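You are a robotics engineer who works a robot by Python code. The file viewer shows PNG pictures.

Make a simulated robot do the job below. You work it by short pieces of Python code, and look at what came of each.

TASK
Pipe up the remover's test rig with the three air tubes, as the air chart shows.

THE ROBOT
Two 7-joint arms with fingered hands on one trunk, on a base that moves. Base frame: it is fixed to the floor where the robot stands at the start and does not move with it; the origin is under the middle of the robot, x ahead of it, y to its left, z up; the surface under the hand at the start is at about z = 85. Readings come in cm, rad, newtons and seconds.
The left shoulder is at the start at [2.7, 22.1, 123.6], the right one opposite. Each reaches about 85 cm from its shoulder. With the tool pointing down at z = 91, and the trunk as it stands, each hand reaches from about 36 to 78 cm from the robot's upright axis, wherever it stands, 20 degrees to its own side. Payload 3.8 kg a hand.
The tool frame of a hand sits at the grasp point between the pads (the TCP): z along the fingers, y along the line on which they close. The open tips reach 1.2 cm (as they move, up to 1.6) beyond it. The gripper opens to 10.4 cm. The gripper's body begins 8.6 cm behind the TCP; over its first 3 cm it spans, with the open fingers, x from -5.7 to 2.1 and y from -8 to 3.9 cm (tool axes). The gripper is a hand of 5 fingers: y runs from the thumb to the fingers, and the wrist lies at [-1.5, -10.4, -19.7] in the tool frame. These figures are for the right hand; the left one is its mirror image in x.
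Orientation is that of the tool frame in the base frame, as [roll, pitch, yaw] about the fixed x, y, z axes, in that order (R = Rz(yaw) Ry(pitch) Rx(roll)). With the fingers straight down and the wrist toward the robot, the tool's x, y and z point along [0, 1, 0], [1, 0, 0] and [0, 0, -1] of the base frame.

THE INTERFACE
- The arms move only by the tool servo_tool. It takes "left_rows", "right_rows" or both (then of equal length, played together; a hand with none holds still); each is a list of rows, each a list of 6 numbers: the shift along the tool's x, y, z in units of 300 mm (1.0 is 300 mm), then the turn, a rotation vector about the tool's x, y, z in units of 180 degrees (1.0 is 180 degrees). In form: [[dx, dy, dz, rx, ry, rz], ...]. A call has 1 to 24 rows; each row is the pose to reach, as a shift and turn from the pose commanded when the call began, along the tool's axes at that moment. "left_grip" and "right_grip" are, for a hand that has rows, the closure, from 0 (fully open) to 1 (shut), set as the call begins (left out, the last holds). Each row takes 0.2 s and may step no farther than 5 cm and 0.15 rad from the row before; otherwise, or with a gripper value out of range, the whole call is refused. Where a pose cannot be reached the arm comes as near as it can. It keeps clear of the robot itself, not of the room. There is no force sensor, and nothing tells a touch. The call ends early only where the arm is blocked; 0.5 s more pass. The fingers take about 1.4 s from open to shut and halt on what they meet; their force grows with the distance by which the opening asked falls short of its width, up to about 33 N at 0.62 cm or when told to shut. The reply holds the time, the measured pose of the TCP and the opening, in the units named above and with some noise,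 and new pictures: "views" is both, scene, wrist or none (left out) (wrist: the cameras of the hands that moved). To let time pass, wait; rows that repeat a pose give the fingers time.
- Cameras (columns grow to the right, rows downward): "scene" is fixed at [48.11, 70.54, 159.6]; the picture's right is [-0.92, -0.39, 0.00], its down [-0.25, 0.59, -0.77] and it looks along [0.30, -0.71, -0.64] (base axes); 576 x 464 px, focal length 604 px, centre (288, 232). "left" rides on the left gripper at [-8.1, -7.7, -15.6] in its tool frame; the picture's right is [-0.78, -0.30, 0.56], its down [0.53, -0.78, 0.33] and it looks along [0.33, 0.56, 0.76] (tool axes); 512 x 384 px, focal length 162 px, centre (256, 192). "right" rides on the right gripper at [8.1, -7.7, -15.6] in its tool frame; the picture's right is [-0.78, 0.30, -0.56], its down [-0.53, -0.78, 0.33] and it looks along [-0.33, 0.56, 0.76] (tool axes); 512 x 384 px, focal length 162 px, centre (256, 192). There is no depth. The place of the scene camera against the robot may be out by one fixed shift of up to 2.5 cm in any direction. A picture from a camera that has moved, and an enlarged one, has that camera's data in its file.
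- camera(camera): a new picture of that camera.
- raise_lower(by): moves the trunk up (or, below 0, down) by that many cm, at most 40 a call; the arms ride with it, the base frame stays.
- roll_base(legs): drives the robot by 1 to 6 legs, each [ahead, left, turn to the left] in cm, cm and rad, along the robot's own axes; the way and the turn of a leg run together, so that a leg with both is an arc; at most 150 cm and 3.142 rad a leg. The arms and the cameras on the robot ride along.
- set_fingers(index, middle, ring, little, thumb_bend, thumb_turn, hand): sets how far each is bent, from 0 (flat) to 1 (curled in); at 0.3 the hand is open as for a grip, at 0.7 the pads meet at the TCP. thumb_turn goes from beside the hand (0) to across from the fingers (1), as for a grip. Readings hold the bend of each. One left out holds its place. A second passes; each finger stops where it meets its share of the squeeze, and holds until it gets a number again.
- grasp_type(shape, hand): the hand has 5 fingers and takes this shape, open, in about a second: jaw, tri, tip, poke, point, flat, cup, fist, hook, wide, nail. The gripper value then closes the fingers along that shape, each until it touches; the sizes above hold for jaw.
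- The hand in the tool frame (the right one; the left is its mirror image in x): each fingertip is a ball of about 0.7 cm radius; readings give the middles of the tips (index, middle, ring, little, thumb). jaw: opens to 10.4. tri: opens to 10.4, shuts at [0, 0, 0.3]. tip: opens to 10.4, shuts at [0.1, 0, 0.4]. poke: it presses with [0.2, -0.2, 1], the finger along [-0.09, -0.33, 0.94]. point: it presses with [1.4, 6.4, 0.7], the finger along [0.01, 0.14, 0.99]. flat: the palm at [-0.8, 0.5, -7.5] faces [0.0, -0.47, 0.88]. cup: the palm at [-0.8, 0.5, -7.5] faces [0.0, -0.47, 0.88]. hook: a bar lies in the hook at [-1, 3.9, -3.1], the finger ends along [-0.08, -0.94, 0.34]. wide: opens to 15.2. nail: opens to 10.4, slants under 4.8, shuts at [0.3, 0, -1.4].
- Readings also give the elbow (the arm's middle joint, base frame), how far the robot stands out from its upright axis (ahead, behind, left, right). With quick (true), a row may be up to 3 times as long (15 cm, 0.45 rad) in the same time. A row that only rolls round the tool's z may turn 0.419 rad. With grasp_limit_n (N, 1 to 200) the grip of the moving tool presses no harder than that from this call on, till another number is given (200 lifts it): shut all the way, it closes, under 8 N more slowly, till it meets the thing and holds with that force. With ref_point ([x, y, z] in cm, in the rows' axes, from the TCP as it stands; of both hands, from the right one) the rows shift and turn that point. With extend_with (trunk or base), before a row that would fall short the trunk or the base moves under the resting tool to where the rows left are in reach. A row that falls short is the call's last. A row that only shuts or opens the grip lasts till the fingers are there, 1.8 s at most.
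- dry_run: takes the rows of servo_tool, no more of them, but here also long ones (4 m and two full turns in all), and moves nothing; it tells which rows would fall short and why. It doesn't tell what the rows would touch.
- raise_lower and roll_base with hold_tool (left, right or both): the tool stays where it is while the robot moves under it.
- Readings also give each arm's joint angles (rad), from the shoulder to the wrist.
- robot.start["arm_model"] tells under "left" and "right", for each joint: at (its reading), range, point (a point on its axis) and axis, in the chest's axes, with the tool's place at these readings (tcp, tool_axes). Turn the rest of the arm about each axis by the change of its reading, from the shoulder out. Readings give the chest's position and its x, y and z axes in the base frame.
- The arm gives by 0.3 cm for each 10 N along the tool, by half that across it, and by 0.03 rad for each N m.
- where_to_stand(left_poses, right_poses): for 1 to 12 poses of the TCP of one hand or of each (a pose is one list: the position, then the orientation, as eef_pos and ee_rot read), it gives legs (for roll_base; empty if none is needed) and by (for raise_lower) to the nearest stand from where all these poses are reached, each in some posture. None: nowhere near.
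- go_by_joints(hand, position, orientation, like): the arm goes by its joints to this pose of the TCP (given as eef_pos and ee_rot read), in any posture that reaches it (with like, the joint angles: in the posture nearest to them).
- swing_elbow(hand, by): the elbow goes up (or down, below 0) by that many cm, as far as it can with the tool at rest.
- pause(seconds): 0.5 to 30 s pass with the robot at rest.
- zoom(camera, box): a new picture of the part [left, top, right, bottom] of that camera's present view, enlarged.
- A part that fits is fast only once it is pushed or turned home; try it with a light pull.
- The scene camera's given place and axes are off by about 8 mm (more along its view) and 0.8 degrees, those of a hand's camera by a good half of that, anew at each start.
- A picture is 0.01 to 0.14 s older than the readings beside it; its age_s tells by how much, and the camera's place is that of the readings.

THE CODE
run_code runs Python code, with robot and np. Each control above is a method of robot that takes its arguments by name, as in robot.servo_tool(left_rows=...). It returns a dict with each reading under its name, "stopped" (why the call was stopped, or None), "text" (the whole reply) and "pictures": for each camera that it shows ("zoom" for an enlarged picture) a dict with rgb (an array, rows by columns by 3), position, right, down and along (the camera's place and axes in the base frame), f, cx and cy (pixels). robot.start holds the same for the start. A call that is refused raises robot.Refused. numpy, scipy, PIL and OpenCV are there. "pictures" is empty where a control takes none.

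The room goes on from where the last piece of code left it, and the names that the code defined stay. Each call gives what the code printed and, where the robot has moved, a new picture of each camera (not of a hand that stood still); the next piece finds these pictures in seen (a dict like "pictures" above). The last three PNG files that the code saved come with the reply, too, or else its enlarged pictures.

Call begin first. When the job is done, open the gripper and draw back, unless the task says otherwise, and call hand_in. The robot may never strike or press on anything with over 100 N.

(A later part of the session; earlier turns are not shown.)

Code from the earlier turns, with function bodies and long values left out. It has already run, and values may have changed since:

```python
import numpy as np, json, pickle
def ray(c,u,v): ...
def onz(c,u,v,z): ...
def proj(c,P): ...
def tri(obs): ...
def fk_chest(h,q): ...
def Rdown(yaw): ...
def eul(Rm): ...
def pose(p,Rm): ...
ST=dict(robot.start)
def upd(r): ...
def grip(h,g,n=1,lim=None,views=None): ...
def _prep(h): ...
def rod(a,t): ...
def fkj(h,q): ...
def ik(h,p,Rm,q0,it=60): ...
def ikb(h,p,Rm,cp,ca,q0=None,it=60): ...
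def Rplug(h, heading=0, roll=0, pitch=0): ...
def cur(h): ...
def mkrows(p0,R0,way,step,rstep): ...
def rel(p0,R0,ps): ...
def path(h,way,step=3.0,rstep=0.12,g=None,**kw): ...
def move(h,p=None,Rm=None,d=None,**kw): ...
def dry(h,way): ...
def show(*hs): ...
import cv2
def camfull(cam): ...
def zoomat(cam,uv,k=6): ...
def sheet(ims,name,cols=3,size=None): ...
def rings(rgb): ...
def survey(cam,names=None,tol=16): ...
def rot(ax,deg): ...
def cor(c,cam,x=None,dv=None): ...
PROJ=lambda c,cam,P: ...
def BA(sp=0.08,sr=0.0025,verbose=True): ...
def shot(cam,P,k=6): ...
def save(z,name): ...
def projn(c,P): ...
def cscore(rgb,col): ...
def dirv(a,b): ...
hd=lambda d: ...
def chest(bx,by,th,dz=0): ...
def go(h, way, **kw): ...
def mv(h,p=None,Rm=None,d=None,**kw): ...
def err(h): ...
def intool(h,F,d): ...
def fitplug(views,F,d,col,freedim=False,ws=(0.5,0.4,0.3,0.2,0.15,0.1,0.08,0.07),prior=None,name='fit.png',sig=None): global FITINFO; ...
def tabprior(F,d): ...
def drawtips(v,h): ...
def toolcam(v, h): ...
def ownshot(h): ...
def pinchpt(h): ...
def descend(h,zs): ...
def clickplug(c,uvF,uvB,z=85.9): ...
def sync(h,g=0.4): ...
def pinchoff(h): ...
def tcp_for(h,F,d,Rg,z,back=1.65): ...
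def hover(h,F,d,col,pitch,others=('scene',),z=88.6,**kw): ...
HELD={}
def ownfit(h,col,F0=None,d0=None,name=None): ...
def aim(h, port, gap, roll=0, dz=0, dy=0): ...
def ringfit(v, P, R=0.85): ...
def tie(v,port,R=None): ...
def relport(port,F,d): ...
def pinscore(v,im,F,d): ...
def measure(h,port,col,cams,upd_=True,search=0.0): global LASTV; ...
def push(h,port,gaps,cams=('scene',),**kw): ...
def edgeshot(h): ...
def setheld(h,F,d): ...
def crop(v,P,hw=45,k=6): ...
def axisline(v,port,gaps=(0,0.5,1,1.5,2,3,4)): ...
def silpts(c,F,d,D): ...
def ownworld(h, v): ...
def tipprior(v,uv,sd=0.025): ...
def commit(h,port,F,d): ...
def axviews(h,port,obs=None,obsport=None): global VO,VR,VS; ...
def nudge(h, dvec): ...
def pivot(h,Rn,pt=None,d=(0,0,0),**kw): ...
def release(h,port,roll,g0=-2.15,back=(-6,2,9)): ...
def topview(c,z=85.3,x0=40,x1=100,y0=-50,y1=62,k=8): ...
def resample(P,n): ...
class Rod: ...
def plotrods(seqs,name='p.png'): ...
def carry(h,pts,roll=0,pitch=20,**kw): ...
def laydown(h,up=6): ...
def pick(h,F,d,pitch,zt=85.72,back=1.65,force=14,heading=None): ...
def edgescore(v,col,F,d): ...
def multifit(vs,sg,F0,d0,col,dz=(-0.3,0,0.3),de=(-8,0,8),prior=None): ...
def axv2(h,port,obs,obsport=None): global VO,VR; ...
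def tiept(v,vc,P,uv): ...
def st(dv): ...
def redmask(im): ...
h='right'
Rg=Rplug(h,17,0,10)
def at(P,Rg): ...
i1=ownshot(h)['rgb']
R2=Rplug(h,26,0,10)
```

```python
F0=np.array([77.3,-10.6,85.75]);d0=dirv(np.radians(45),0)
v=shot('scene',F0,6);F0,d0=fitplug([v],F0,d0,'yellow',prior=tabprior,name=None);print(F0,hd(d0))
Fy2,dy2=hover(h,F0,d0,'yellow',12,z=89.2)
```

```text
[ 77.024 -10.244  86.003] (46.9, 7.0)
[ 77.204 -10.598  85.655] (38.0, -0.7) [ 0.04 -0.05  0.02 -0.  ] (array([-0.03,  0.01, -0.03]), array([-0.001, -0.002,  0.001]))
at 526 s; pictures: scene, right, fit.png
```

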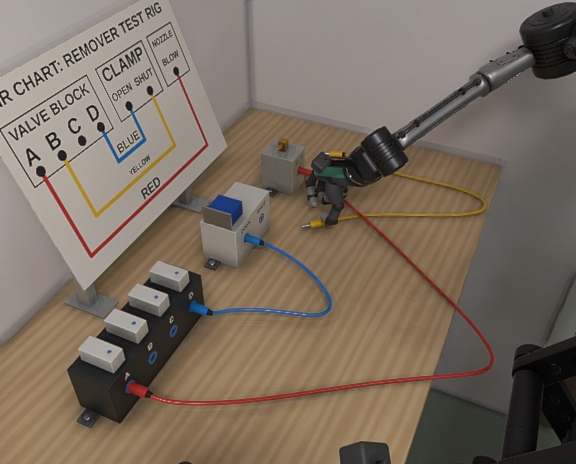

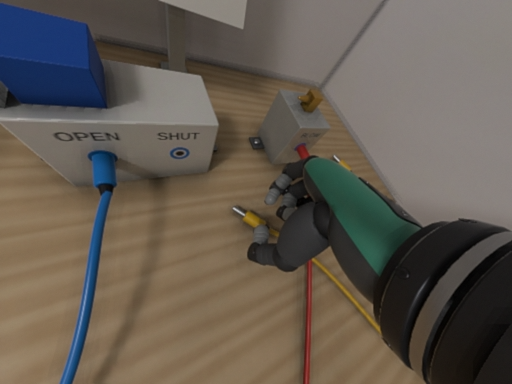

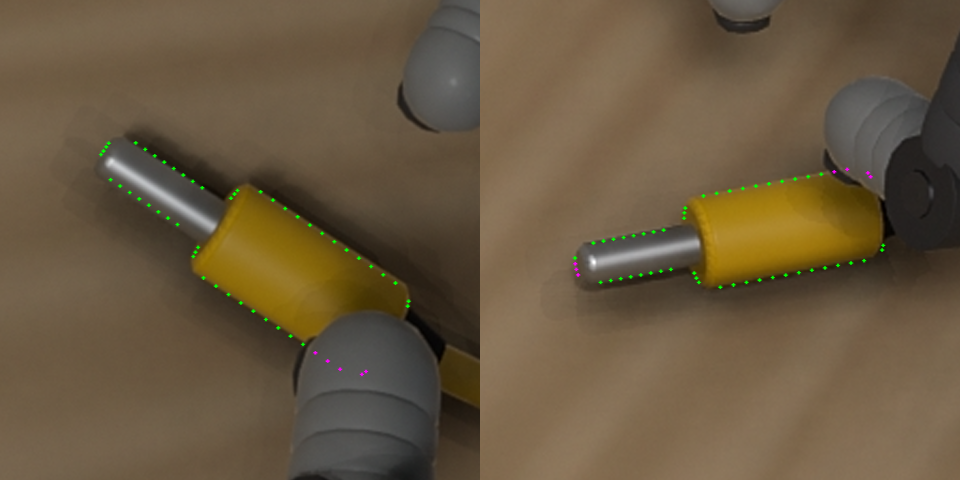

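```python
ims=pick(h,Fy2,dy2,12,zt=85.65,back=1.6,force=14)
carry(h,[(75.6,-11,87.2,38),(71,-6,88,45),(64.5,0,88.5,55),(61.5,9,88.5,65)],pitch=12,step=1.2)
ims.append(ownshot(h)['rgb'])
sheet(ims[1:],'s.png')
sheet([topview(cor(camfull('scene'),'scene'))],'c.png')
```

```text
pinch [ 75.895 -11.698  85.824] [-0.06 -0.13  0.13]
1.52 [0.37, 1.25, -1.24] [0.22, -1.65, -1.48]
0.81 [0.4, 1.01, -1.4] [0.28, -1.33, -1.56]
right w 0.78 [0.3, 0.98, -1.29] [0.33, -1.43, -1.54] q [1.061, 0.665, -1.78, 2.135, 0.243, -1.529, 2.175] elb [48.01, -23.32, 114.38]
at 537 s; pictures: scene, right, s.png, c.png
```

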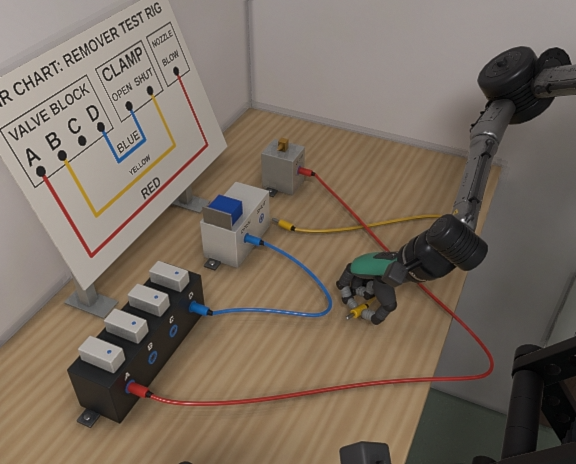

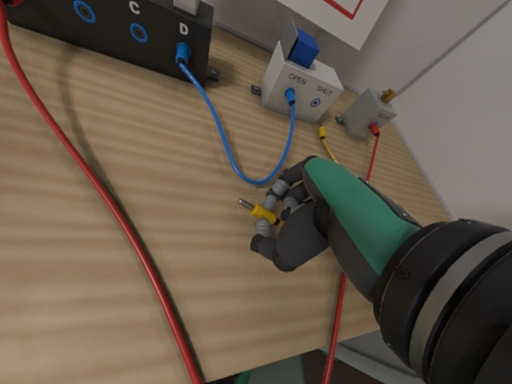

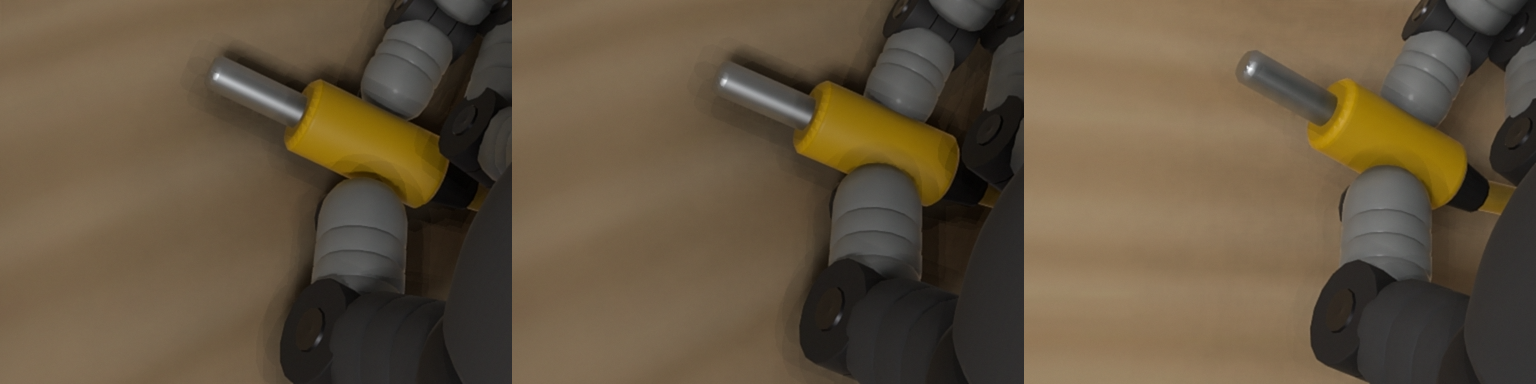

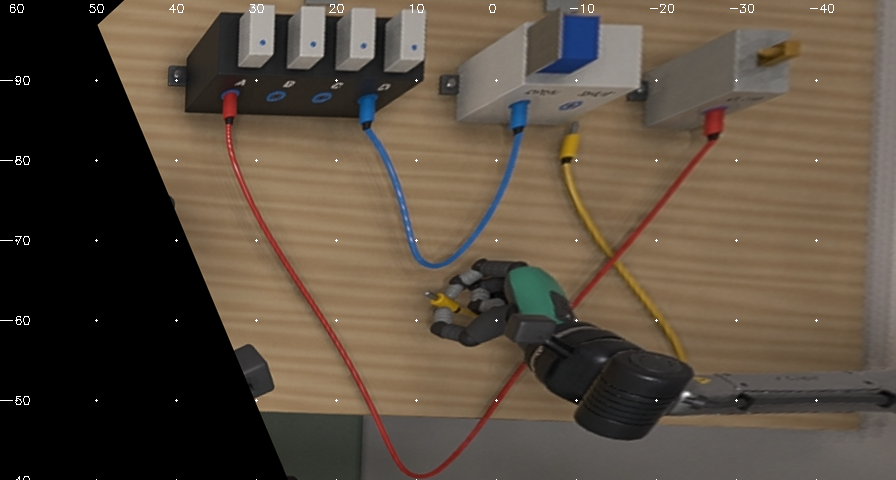

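```python
laydown(h,up=8)
Rg=Rplug(h,20,0,15);mv(h,at((74,-9,99),Rg),Rg,step=2.5);sync(h)
sheet([topview(cor(camfull('scene'),'scene'))],'c.png')
sheet([shot('scene',np.array([62,-10,85.5]),4)['rgb'],shot('right',np.array([79,-9,86.]),3)['rgb']],'s.png',cols=2,size=(800,620))
```

```text
at 545 s; pictures: scene, right, c.png, s.png
```

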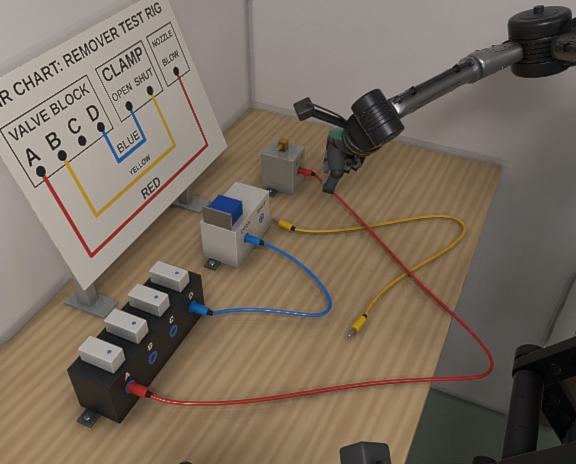

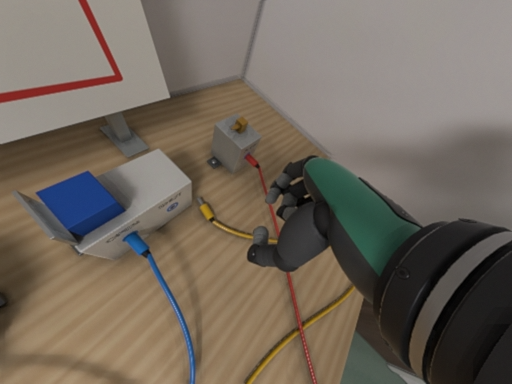

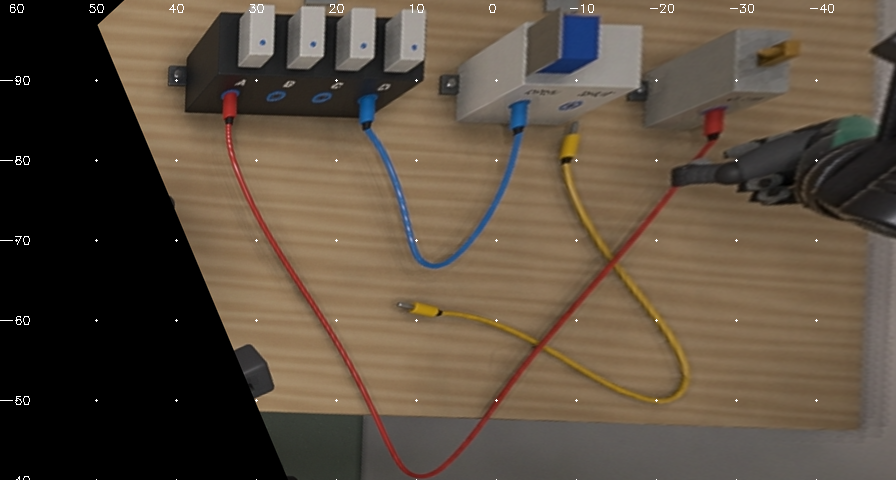

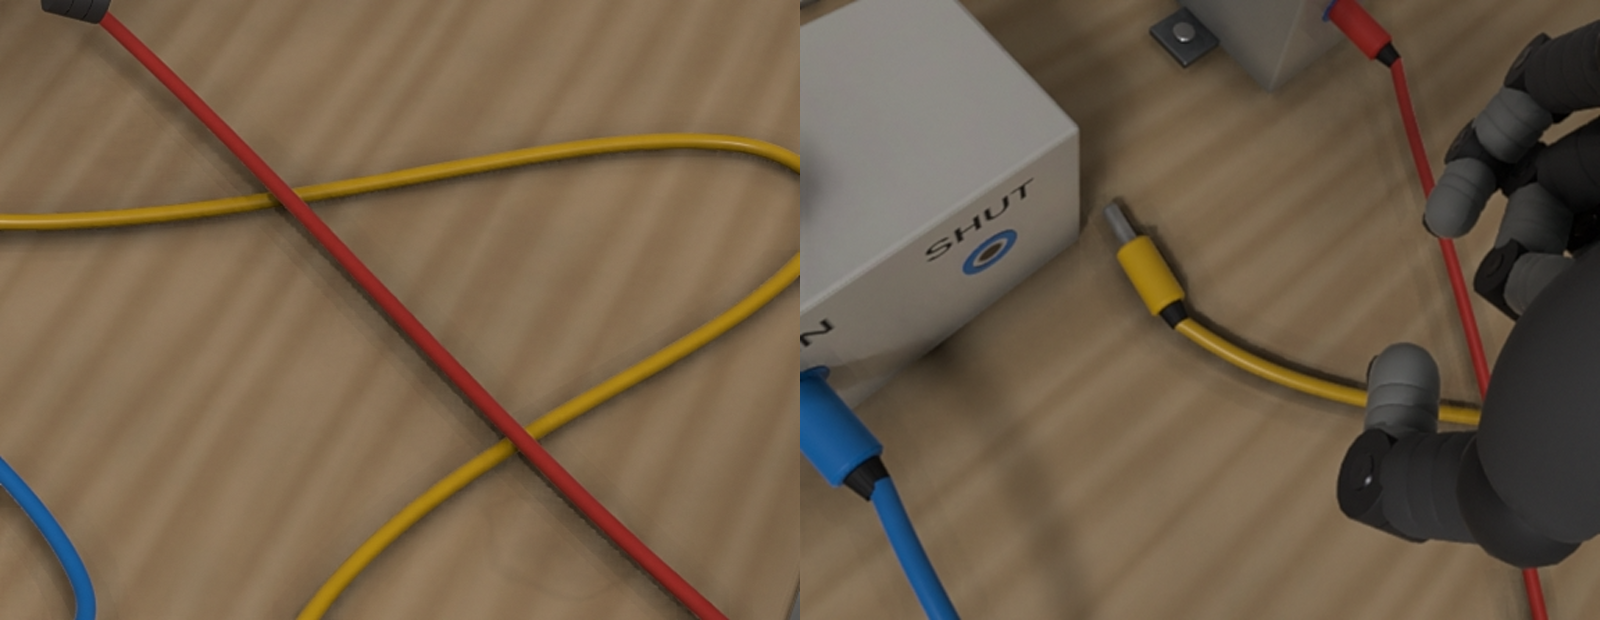

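```python
F0=np.array([82.6,-9.3,85.7]);d0=dirv(np.radians(-8),0)
F0,d0=fitplug([shot('right',F0,5),shot('scene',F0,6)],F0,d0,'yellow',prior=tabprior,sig=[0.1,0.2],name=None);print(F0,hd(d0))
Fy1,dy1=hover(h,F0,d0,'yellow',17,z=88.8);show(h)
```

```text
[82.809 -9.176 85.657] (-14.0, -0.4)
[82.833 -9.035 85.662] (-13.9, 0.2) [ 0.02 -0.04 -0.    0.02] (array([-0.05, -0.01,  0.03]), array([0.002, 0.003, 0.001]))
right [81.32, -8.9, 87.42] [-3.139, -0.291, -0.243] w 2.96 q [1.103, 0.403, -1.417, 1.133, 0.609, -1.752, 2.669] elb [51.45, -16.29, 114.59]
base [24.84, 14.4, -0.003] out [58.1, 33.9, 56.5, 38.1] chest [23.16, 14.66, 127.79] t 547.2
at 547 s; pictures: scene, right, fit.png
```

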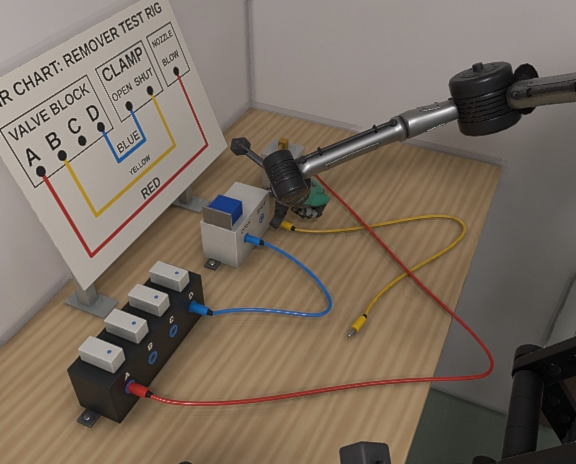

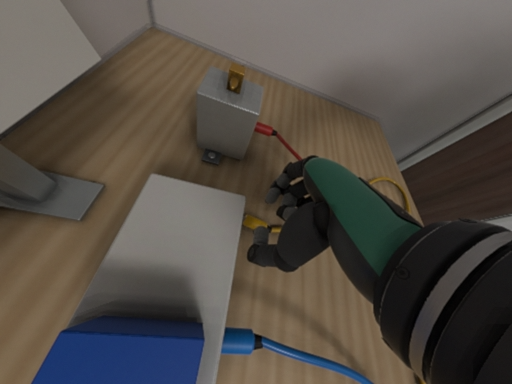

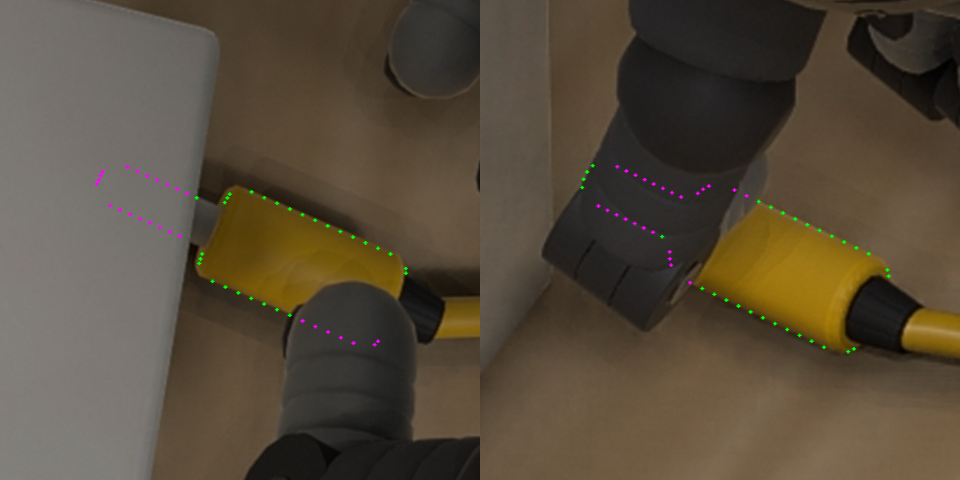

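```python
ims=pick(h,Fy1,dy1,17,zt=85.62,back=1.75,force=15,heading=-11)
carry(h,[(80,-8.6,86.8,-11),(78,-7.5,89,-6),(77.6,-5,89.5,-2)],pitch=17,step=0.8)
ims.append(ownshot(h)['rgb']);sheet(ims[1:],'s.png')
print(HELD[h])
```

```text
pinch [81.028 -8.622 85.743] [-0.03 -0.02  0.15]
1.8 [0.36, 1.43, -1.46] [0.26, -1.79, -1.6]
0.89 [0.33, 0.97, -1.49] [0.27, -1.29, -1.63]
right w 0.89 [0.39, 1.14, -1.42] [0.27, -1.29, -1.63] q [1.077, 0.496, -1.466, 1.438, 0.564, -1.785, 2.667] elb [50.72, -18.9, 114.42]
(array([ 2.068, -0.032, -0.959]), array([0.956, 0.051, 0.29 ]))
at 554 s; pictures: scene, right, s.png
```

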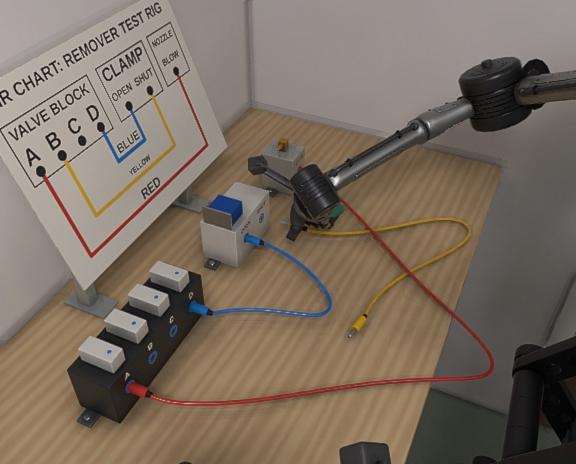

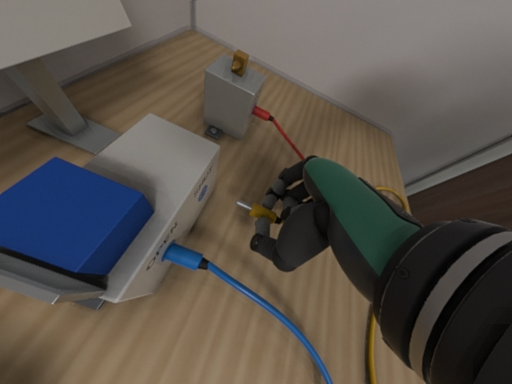

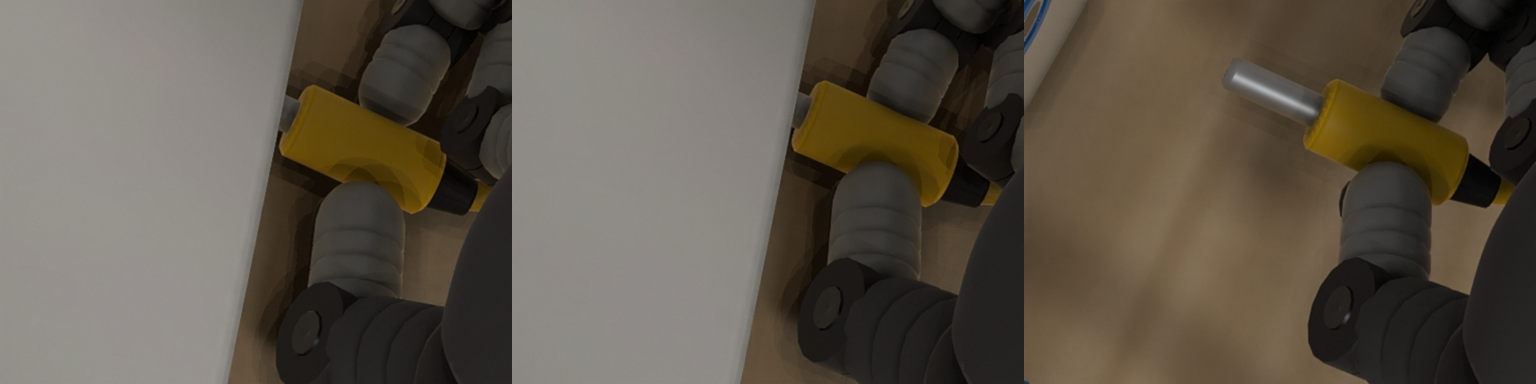

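```python
ROLL=9
mv(h,*aim(h,'SHUT',2.8,ROLL),step=0.6,rstep=0.04);print(err(h));show(h)
F,d=measure(h,'SHUT','yellow',('right','scene'),search=0.7)
sheet([v['rgb'] for v in LASTV],'s.png')
```

```text
(array([ 0.14, -0.11, -0.09]), array([-0.004,  0.001,  0.001]))
right [78.35, -4.33, 87.93] [-2.989, -0.298, -0.026] w 0.89 q [1.072, 0.572, -1.435, 1.501, 0.628, -1.651, 2.635] elb [49.9, -20.82, 114.72]
base [24.84, 14.4, -0.003] out [54.2, 33.9, 56.5, 42.6] chest [23.08, 14.58, 127.97] t 554.6
right ([-0.06, -0.14], 0.43); scene ([0.0, -0.0], 0.63); depth shift 0.14
 gap 2.98  dy 0.01 dz -0.23  yaw 2.5 elev 1.1 off [-0.01 -0.02  0.01  0.02] sd [0.02  0.032 0.042 0.006 0.01 ]
 held (array([ 1.821,  0.066, -0.769]), array([0.96 , 0.005, 0.279])) was (array([ 2.068, -0.032, -0.959]), array([0.956, 0.051, 0.29 ]))
at 555 s; pictures: scene, right, fit.png, s.png
```

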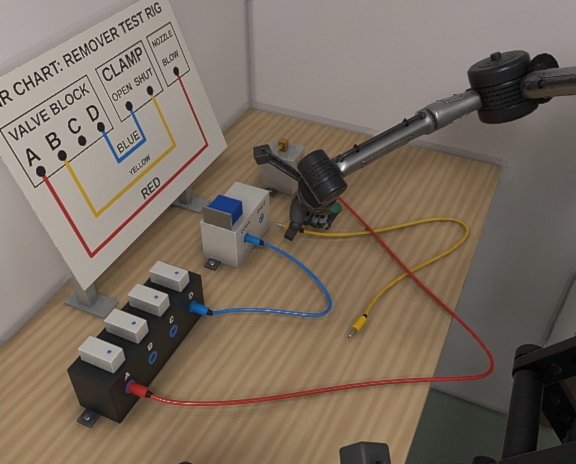

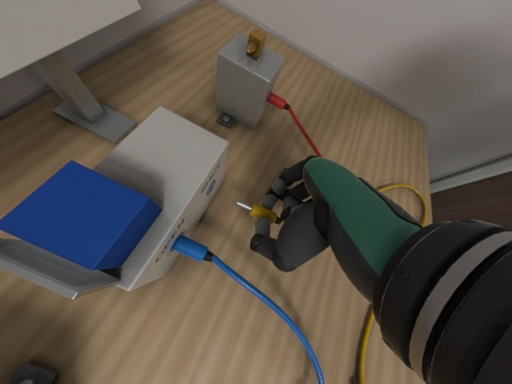

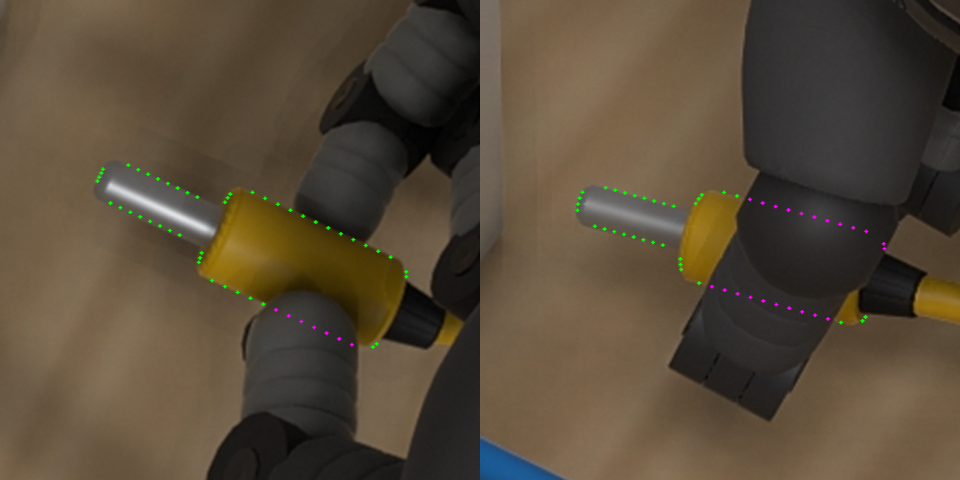

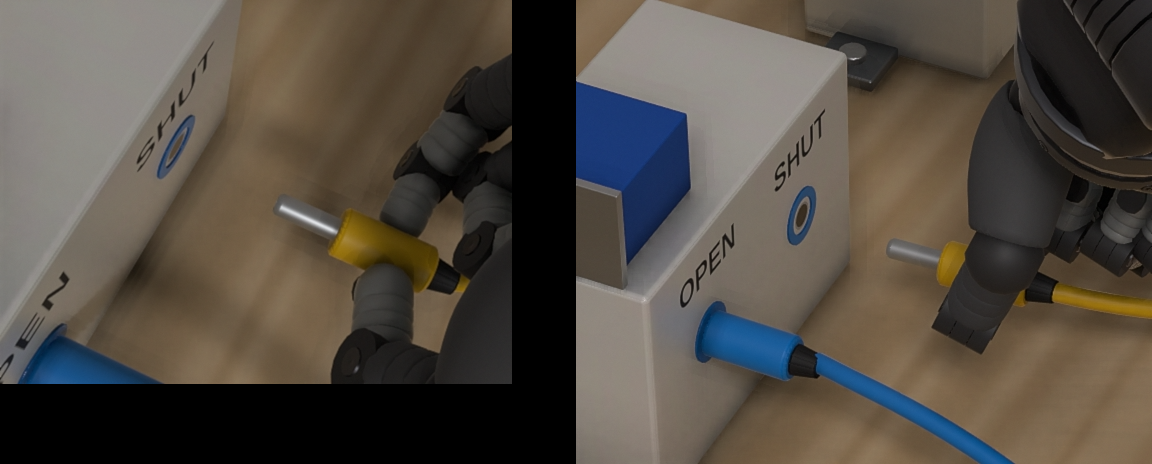

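```python
mv(h,*aim(h,'SHUT',1.6,ROLL),step=0.6,rstep=0.04);print(err(h))
F,d=measure(h,'SHUT','yellow',('right','scene'),search=0.4)
mv(h,*aim(h,'SHUT',0.5,ROLL),step=0.4,rstep=0.04);print(err(h))
axviews(h,'SHUT')
```

```text
(array([-0.01, -0.03, -0.07]), array([ 0.005,  0.003, -0.   ]))
right ([0.05, -0.05], 0.31); scene ([-0.0, 0.0], 0.58); depth shift -0.20
 gap 1.65  dy 0.18 dz 0.06  yaw 0.3 elev -0.1 off [ 0.01 -0.02 -0.01  0.02] sd [0.02  0.031 0.042 0.005 0.008]
 held (array([ 1.782, -0.111, -0.813]), array([ 0.96 , -0.   ,  0.281])) was (array([ 1.821,  0.066, -0.769]), array([0.96 , 0.005, 0.279]))
(array([ 0.03, -0.09, -0.13]), array([0.004, 0.004, 0.005]))
at 557 s; pictures: scene, right, fit.png, s.png
```

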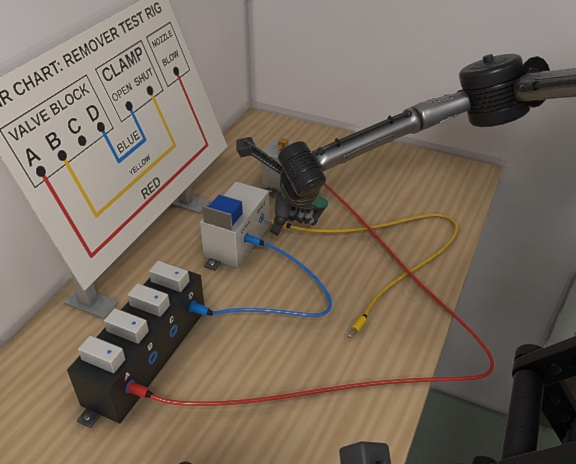

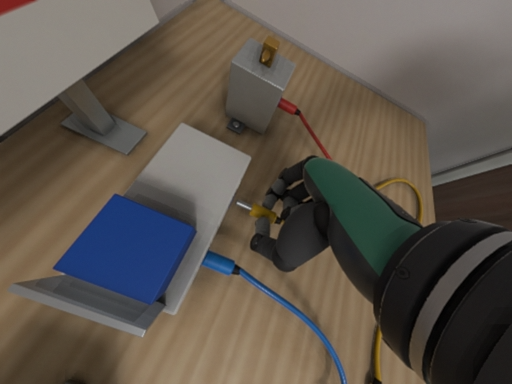

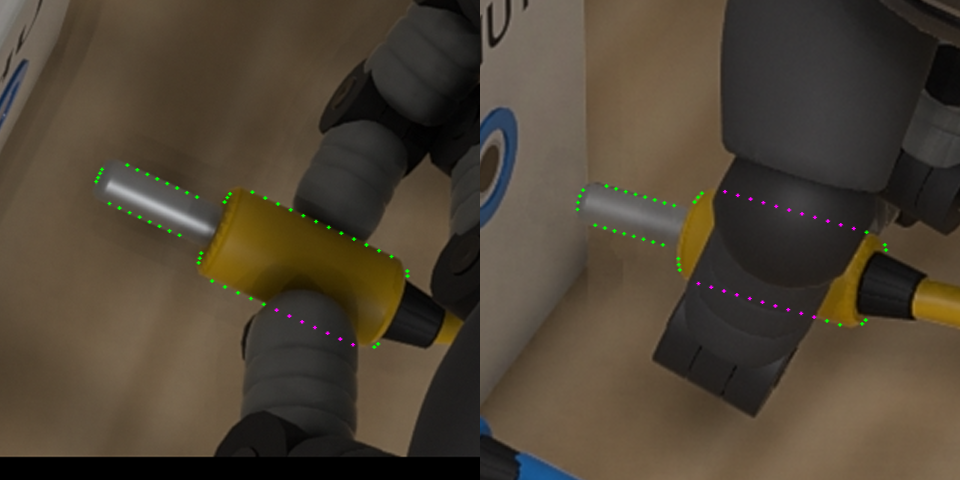

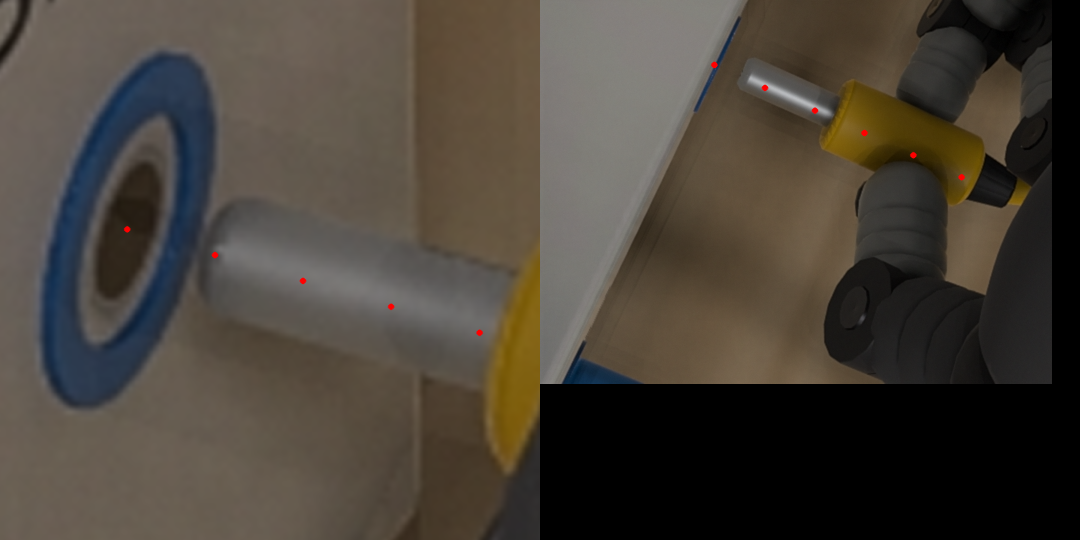

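```python
nudge(h,(0,-0.12,-0.09))
push(h,'SHUT',[0.2,-0.4,-1.0],roll=ROLL)
```

```text
gap cmd 0.2 err (array([ 0.11, -0.04, -0.11]), array([0.005, 0.002, 0.006])) w 0.89 [0.39, 1.14, -1.42] [0.27, -1.29, -1.63]
gap cmd -0.4 err (array([-0.01, -0.09, -0.21]), array([0.003, 0.005, 0.004])) w 0.89 [0.39, 1.14, -1.42] [0.27, -1.29, -1.63]
gap cmd -1.0 err (array([-0.2 ,  0.06, -0.19]), array([0.004, 0.004, 0.003])) w 0.93 [0.24, 1.01, -1.35] [0.2, -1.3, -1.46]
at 559 s; pictures: scene, right, s.png
```

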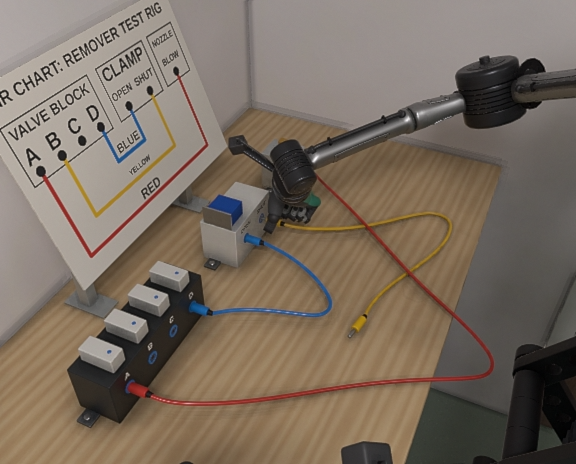

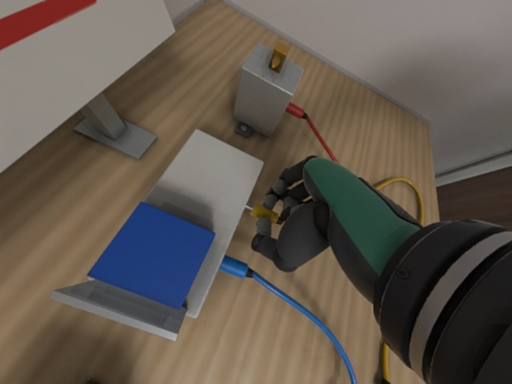

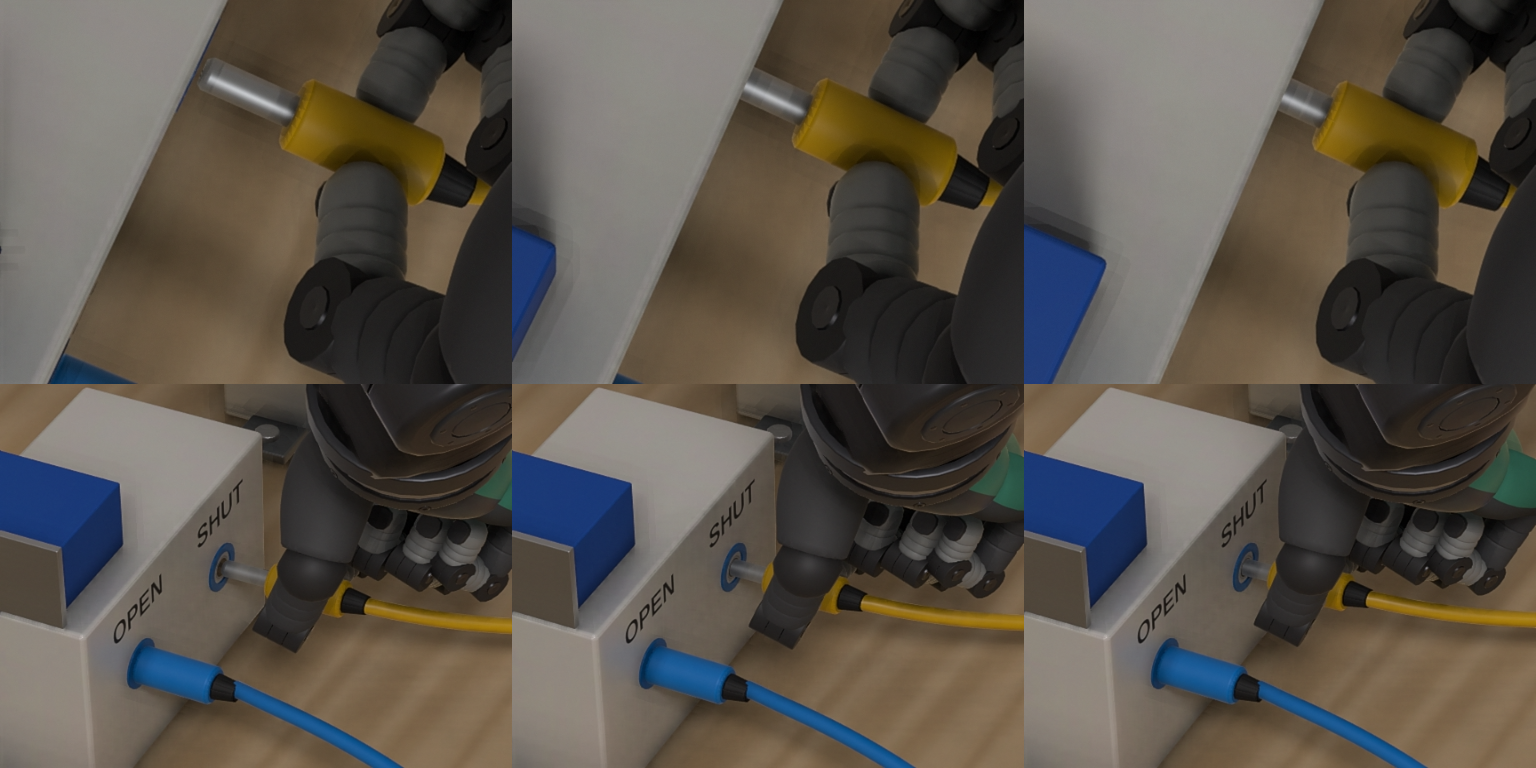

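```python
nudge(h,(0,0,-0.08))
grip(h,1.0,n=2,lim=22)
push(h,'SHUT',[-1.9,-2.5,-2.9],roll=ROLL)
```

```text
gap cmd -1.9 err (array([-0.48, -0.06, -0.28]), array([ 0.003,  0.008, -0.004])) w 0.81 [0.33, 0.99, -1.43] [0.15, -1.23, -1.71]
gap cmd -2.5 err (array([-0.73, -0.19, -0.21]), array([ 0.002,  0.005, -0.005])) w 0.82 [0.33, 0.99, -1.43] [0.15, -1.23, -1.71]
gap cmd -2.9 err (array([-0.69, -0.04, -0.15]), array([ 0.002,  0.005, -0.004])) w 0.82 [0.32, 1.01, -1.4] [0.15, -1.23, -1.71]
at 563 s; pictures: scene, right, s.png
```

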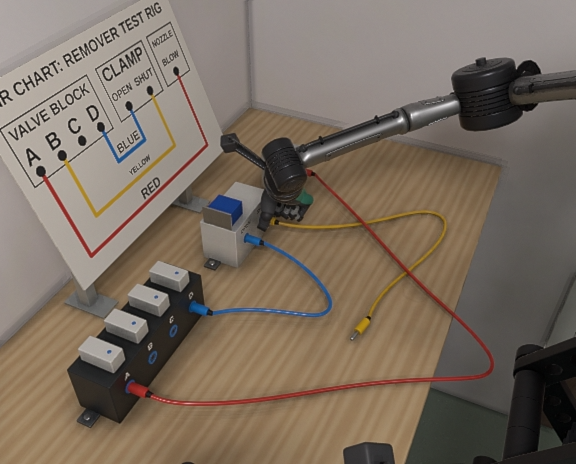

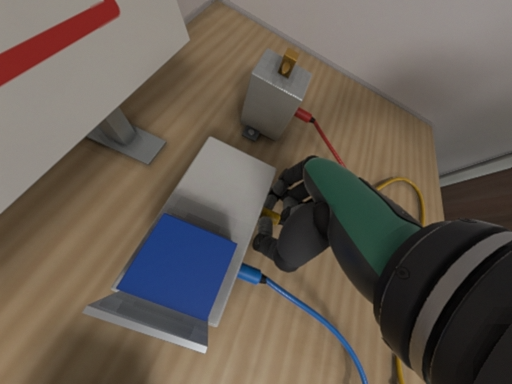

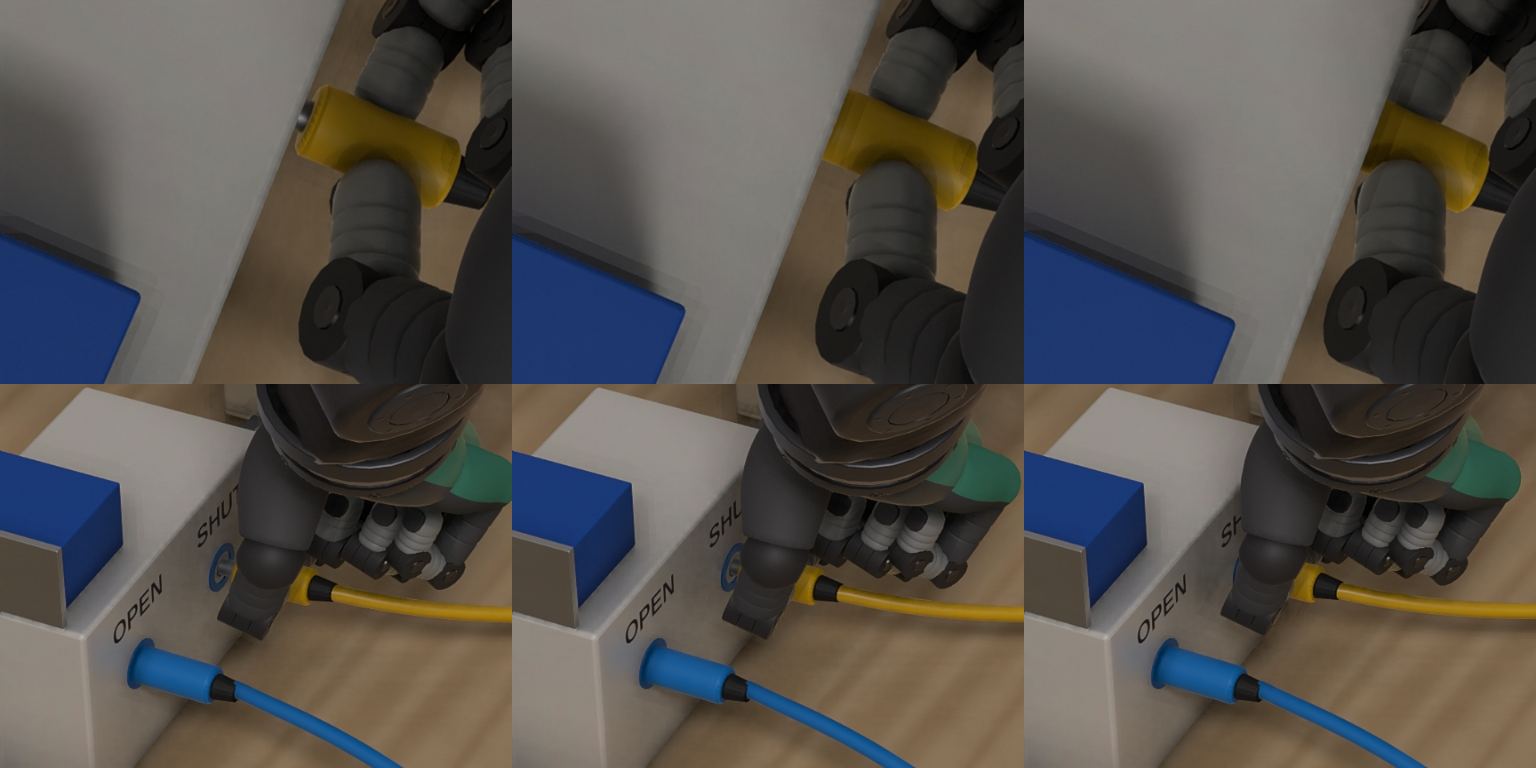

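```python
push(h,'SHUT',[-3.2,-2.35],roll=ROLL)
```

```text
gap cmd -3.2 err (array([-0.85, -0.1 , -0.27]), array([ 0.002,  0.005, -0.004])) w 0.82 [0.41, 1.07, -1.41] [0.02, -1.19, -1.66]
gap cmd -2.35 err (array([-0.11, -0.02, -0.14]), array([ 0.004,  0.004, -0.003])) w 0.78 [0.41, 1.07, -1.41] [0.13, -1.16, -1.7]
at 564 s; pictures: scene, s.png
```

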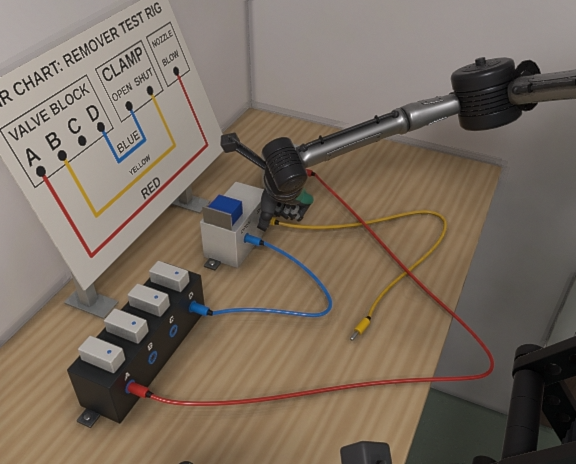

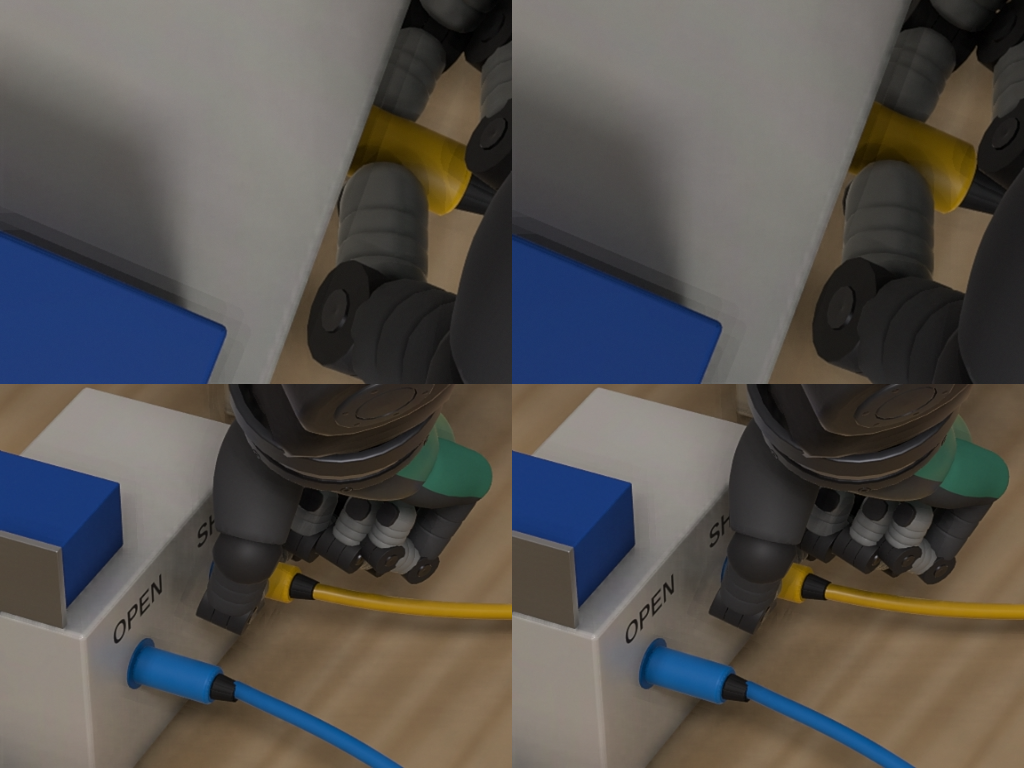

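```python
release(h,'SHUT',ROLL,g0=-2.25,back=(-7,0,9))
sheet([topview(cor(camfull('scene'),'scene'))],'c.png')
```

```text
tug (array([ 0.1 , -0.16, -0.15]), array([ 0.003,  0.006, -0.001])) 1.02
2.7
at 571 s; pictures: scene, right, s.png, c.png
```

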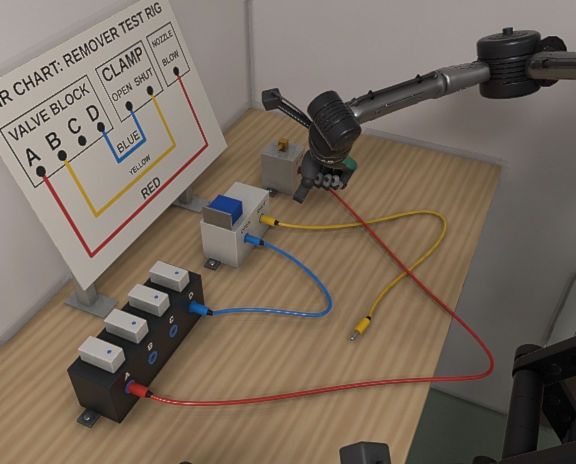

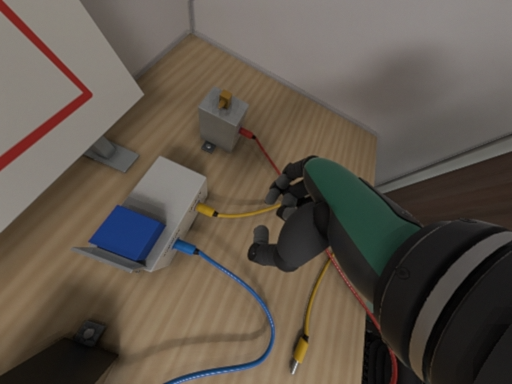

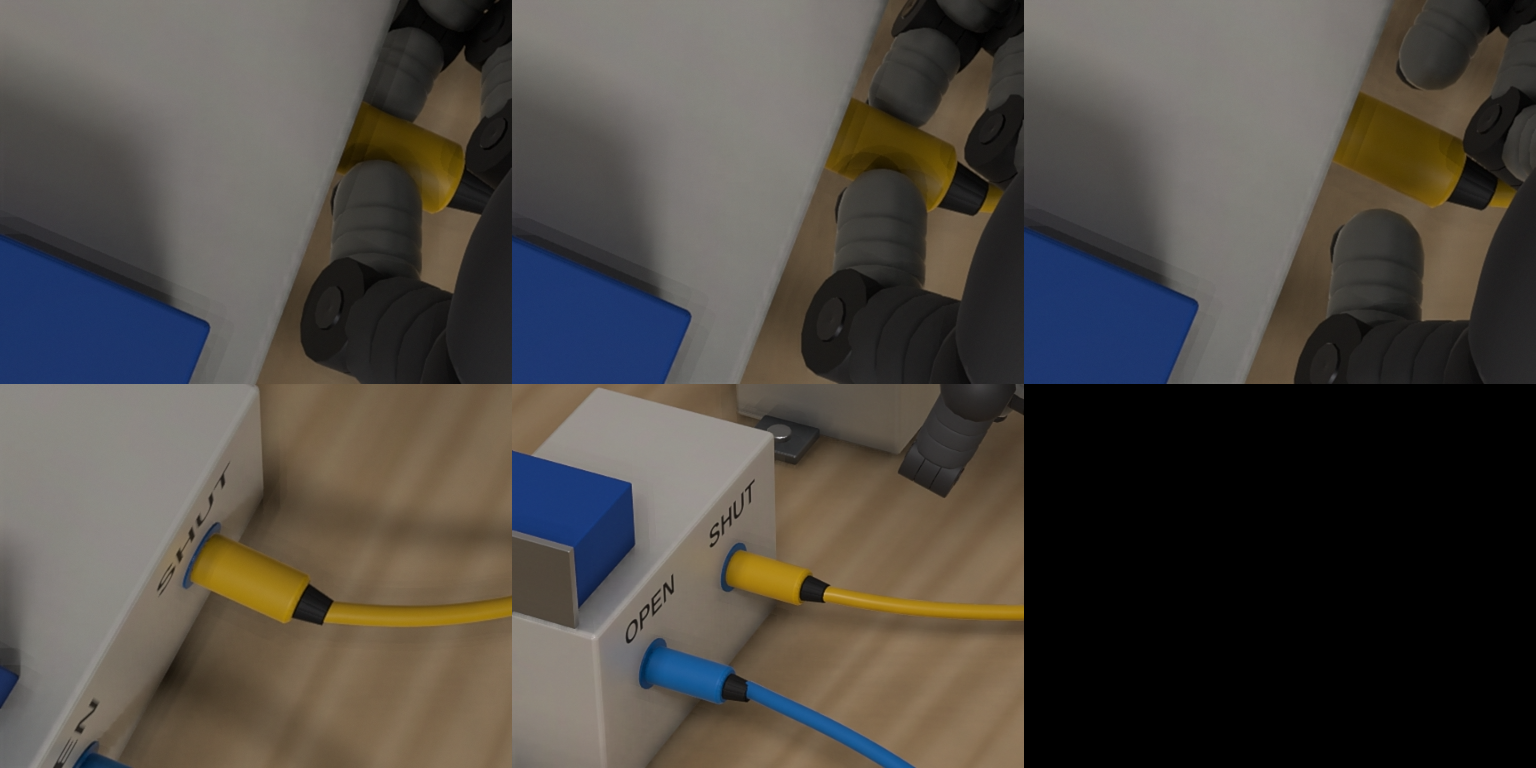

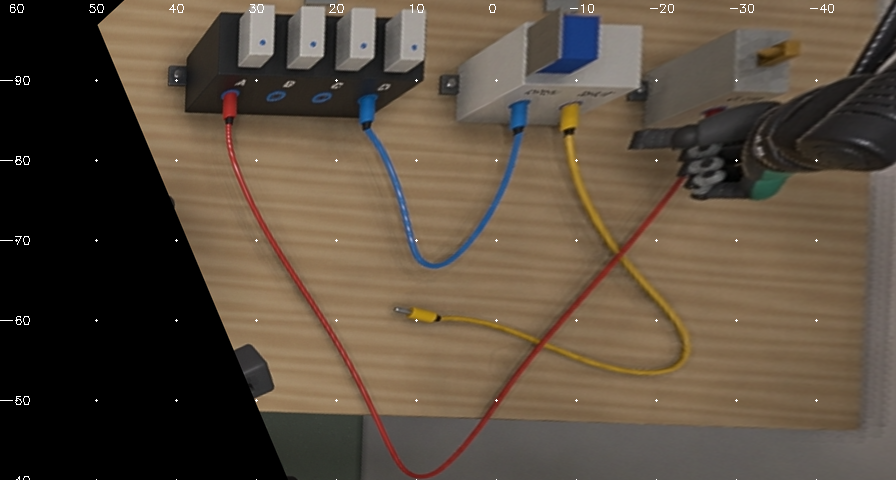

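```python
F0=np.array([60.9,10.3,85.7]);d0=dirv(np.radians(78),0)
F0,d0=fitplug([shot('scene',F0,6)],F0,d0,'yellow',prior=tabprior,name=None);print(F0,hd(d0))
Rg=Rplug(h,hd(d0)[0],0,12);print(dry(h,[(tcp_for(h,F0,d0,Rg,95),Rg),(tcp_for(h,F0,d0,Rg,85.6),Rg)]).split('\n')[0])
mv(h,tcp_for(h,F0,d0,Rg,96),Rg,step=2.5,rstep=0.1)
Fy2,dy2=hover(h,F0,d0,'yellow',12,z=89.0);show(h)
```

```text
[60.937 11.122 85.733] (77.0, 1.2)
every row is in reach
[61.041 10.936 85.635] (76.2, -0.5) [ 0.03 -0.02 -0.04 -0.11] (array([ 0.04, -0.04, -0.01]), array([-0.   ,  0.   , -0.002]))
right [60.7, 9.52, 87.54] [-3.141, -0.209, 1.341] w 2.7 q [1.087, 0.735, -1.815, 2.187, 0.213, -1.374, 2.025] elb [47.31, -25.1, 115.43]
base [24.84, 14.4, -0.003] out [42.6, 33.9, 56.5, 45.6] chest [23.15, 14.56, 127.92] t 575.6
at 576 s; pictures: scene, right, fit.png
```

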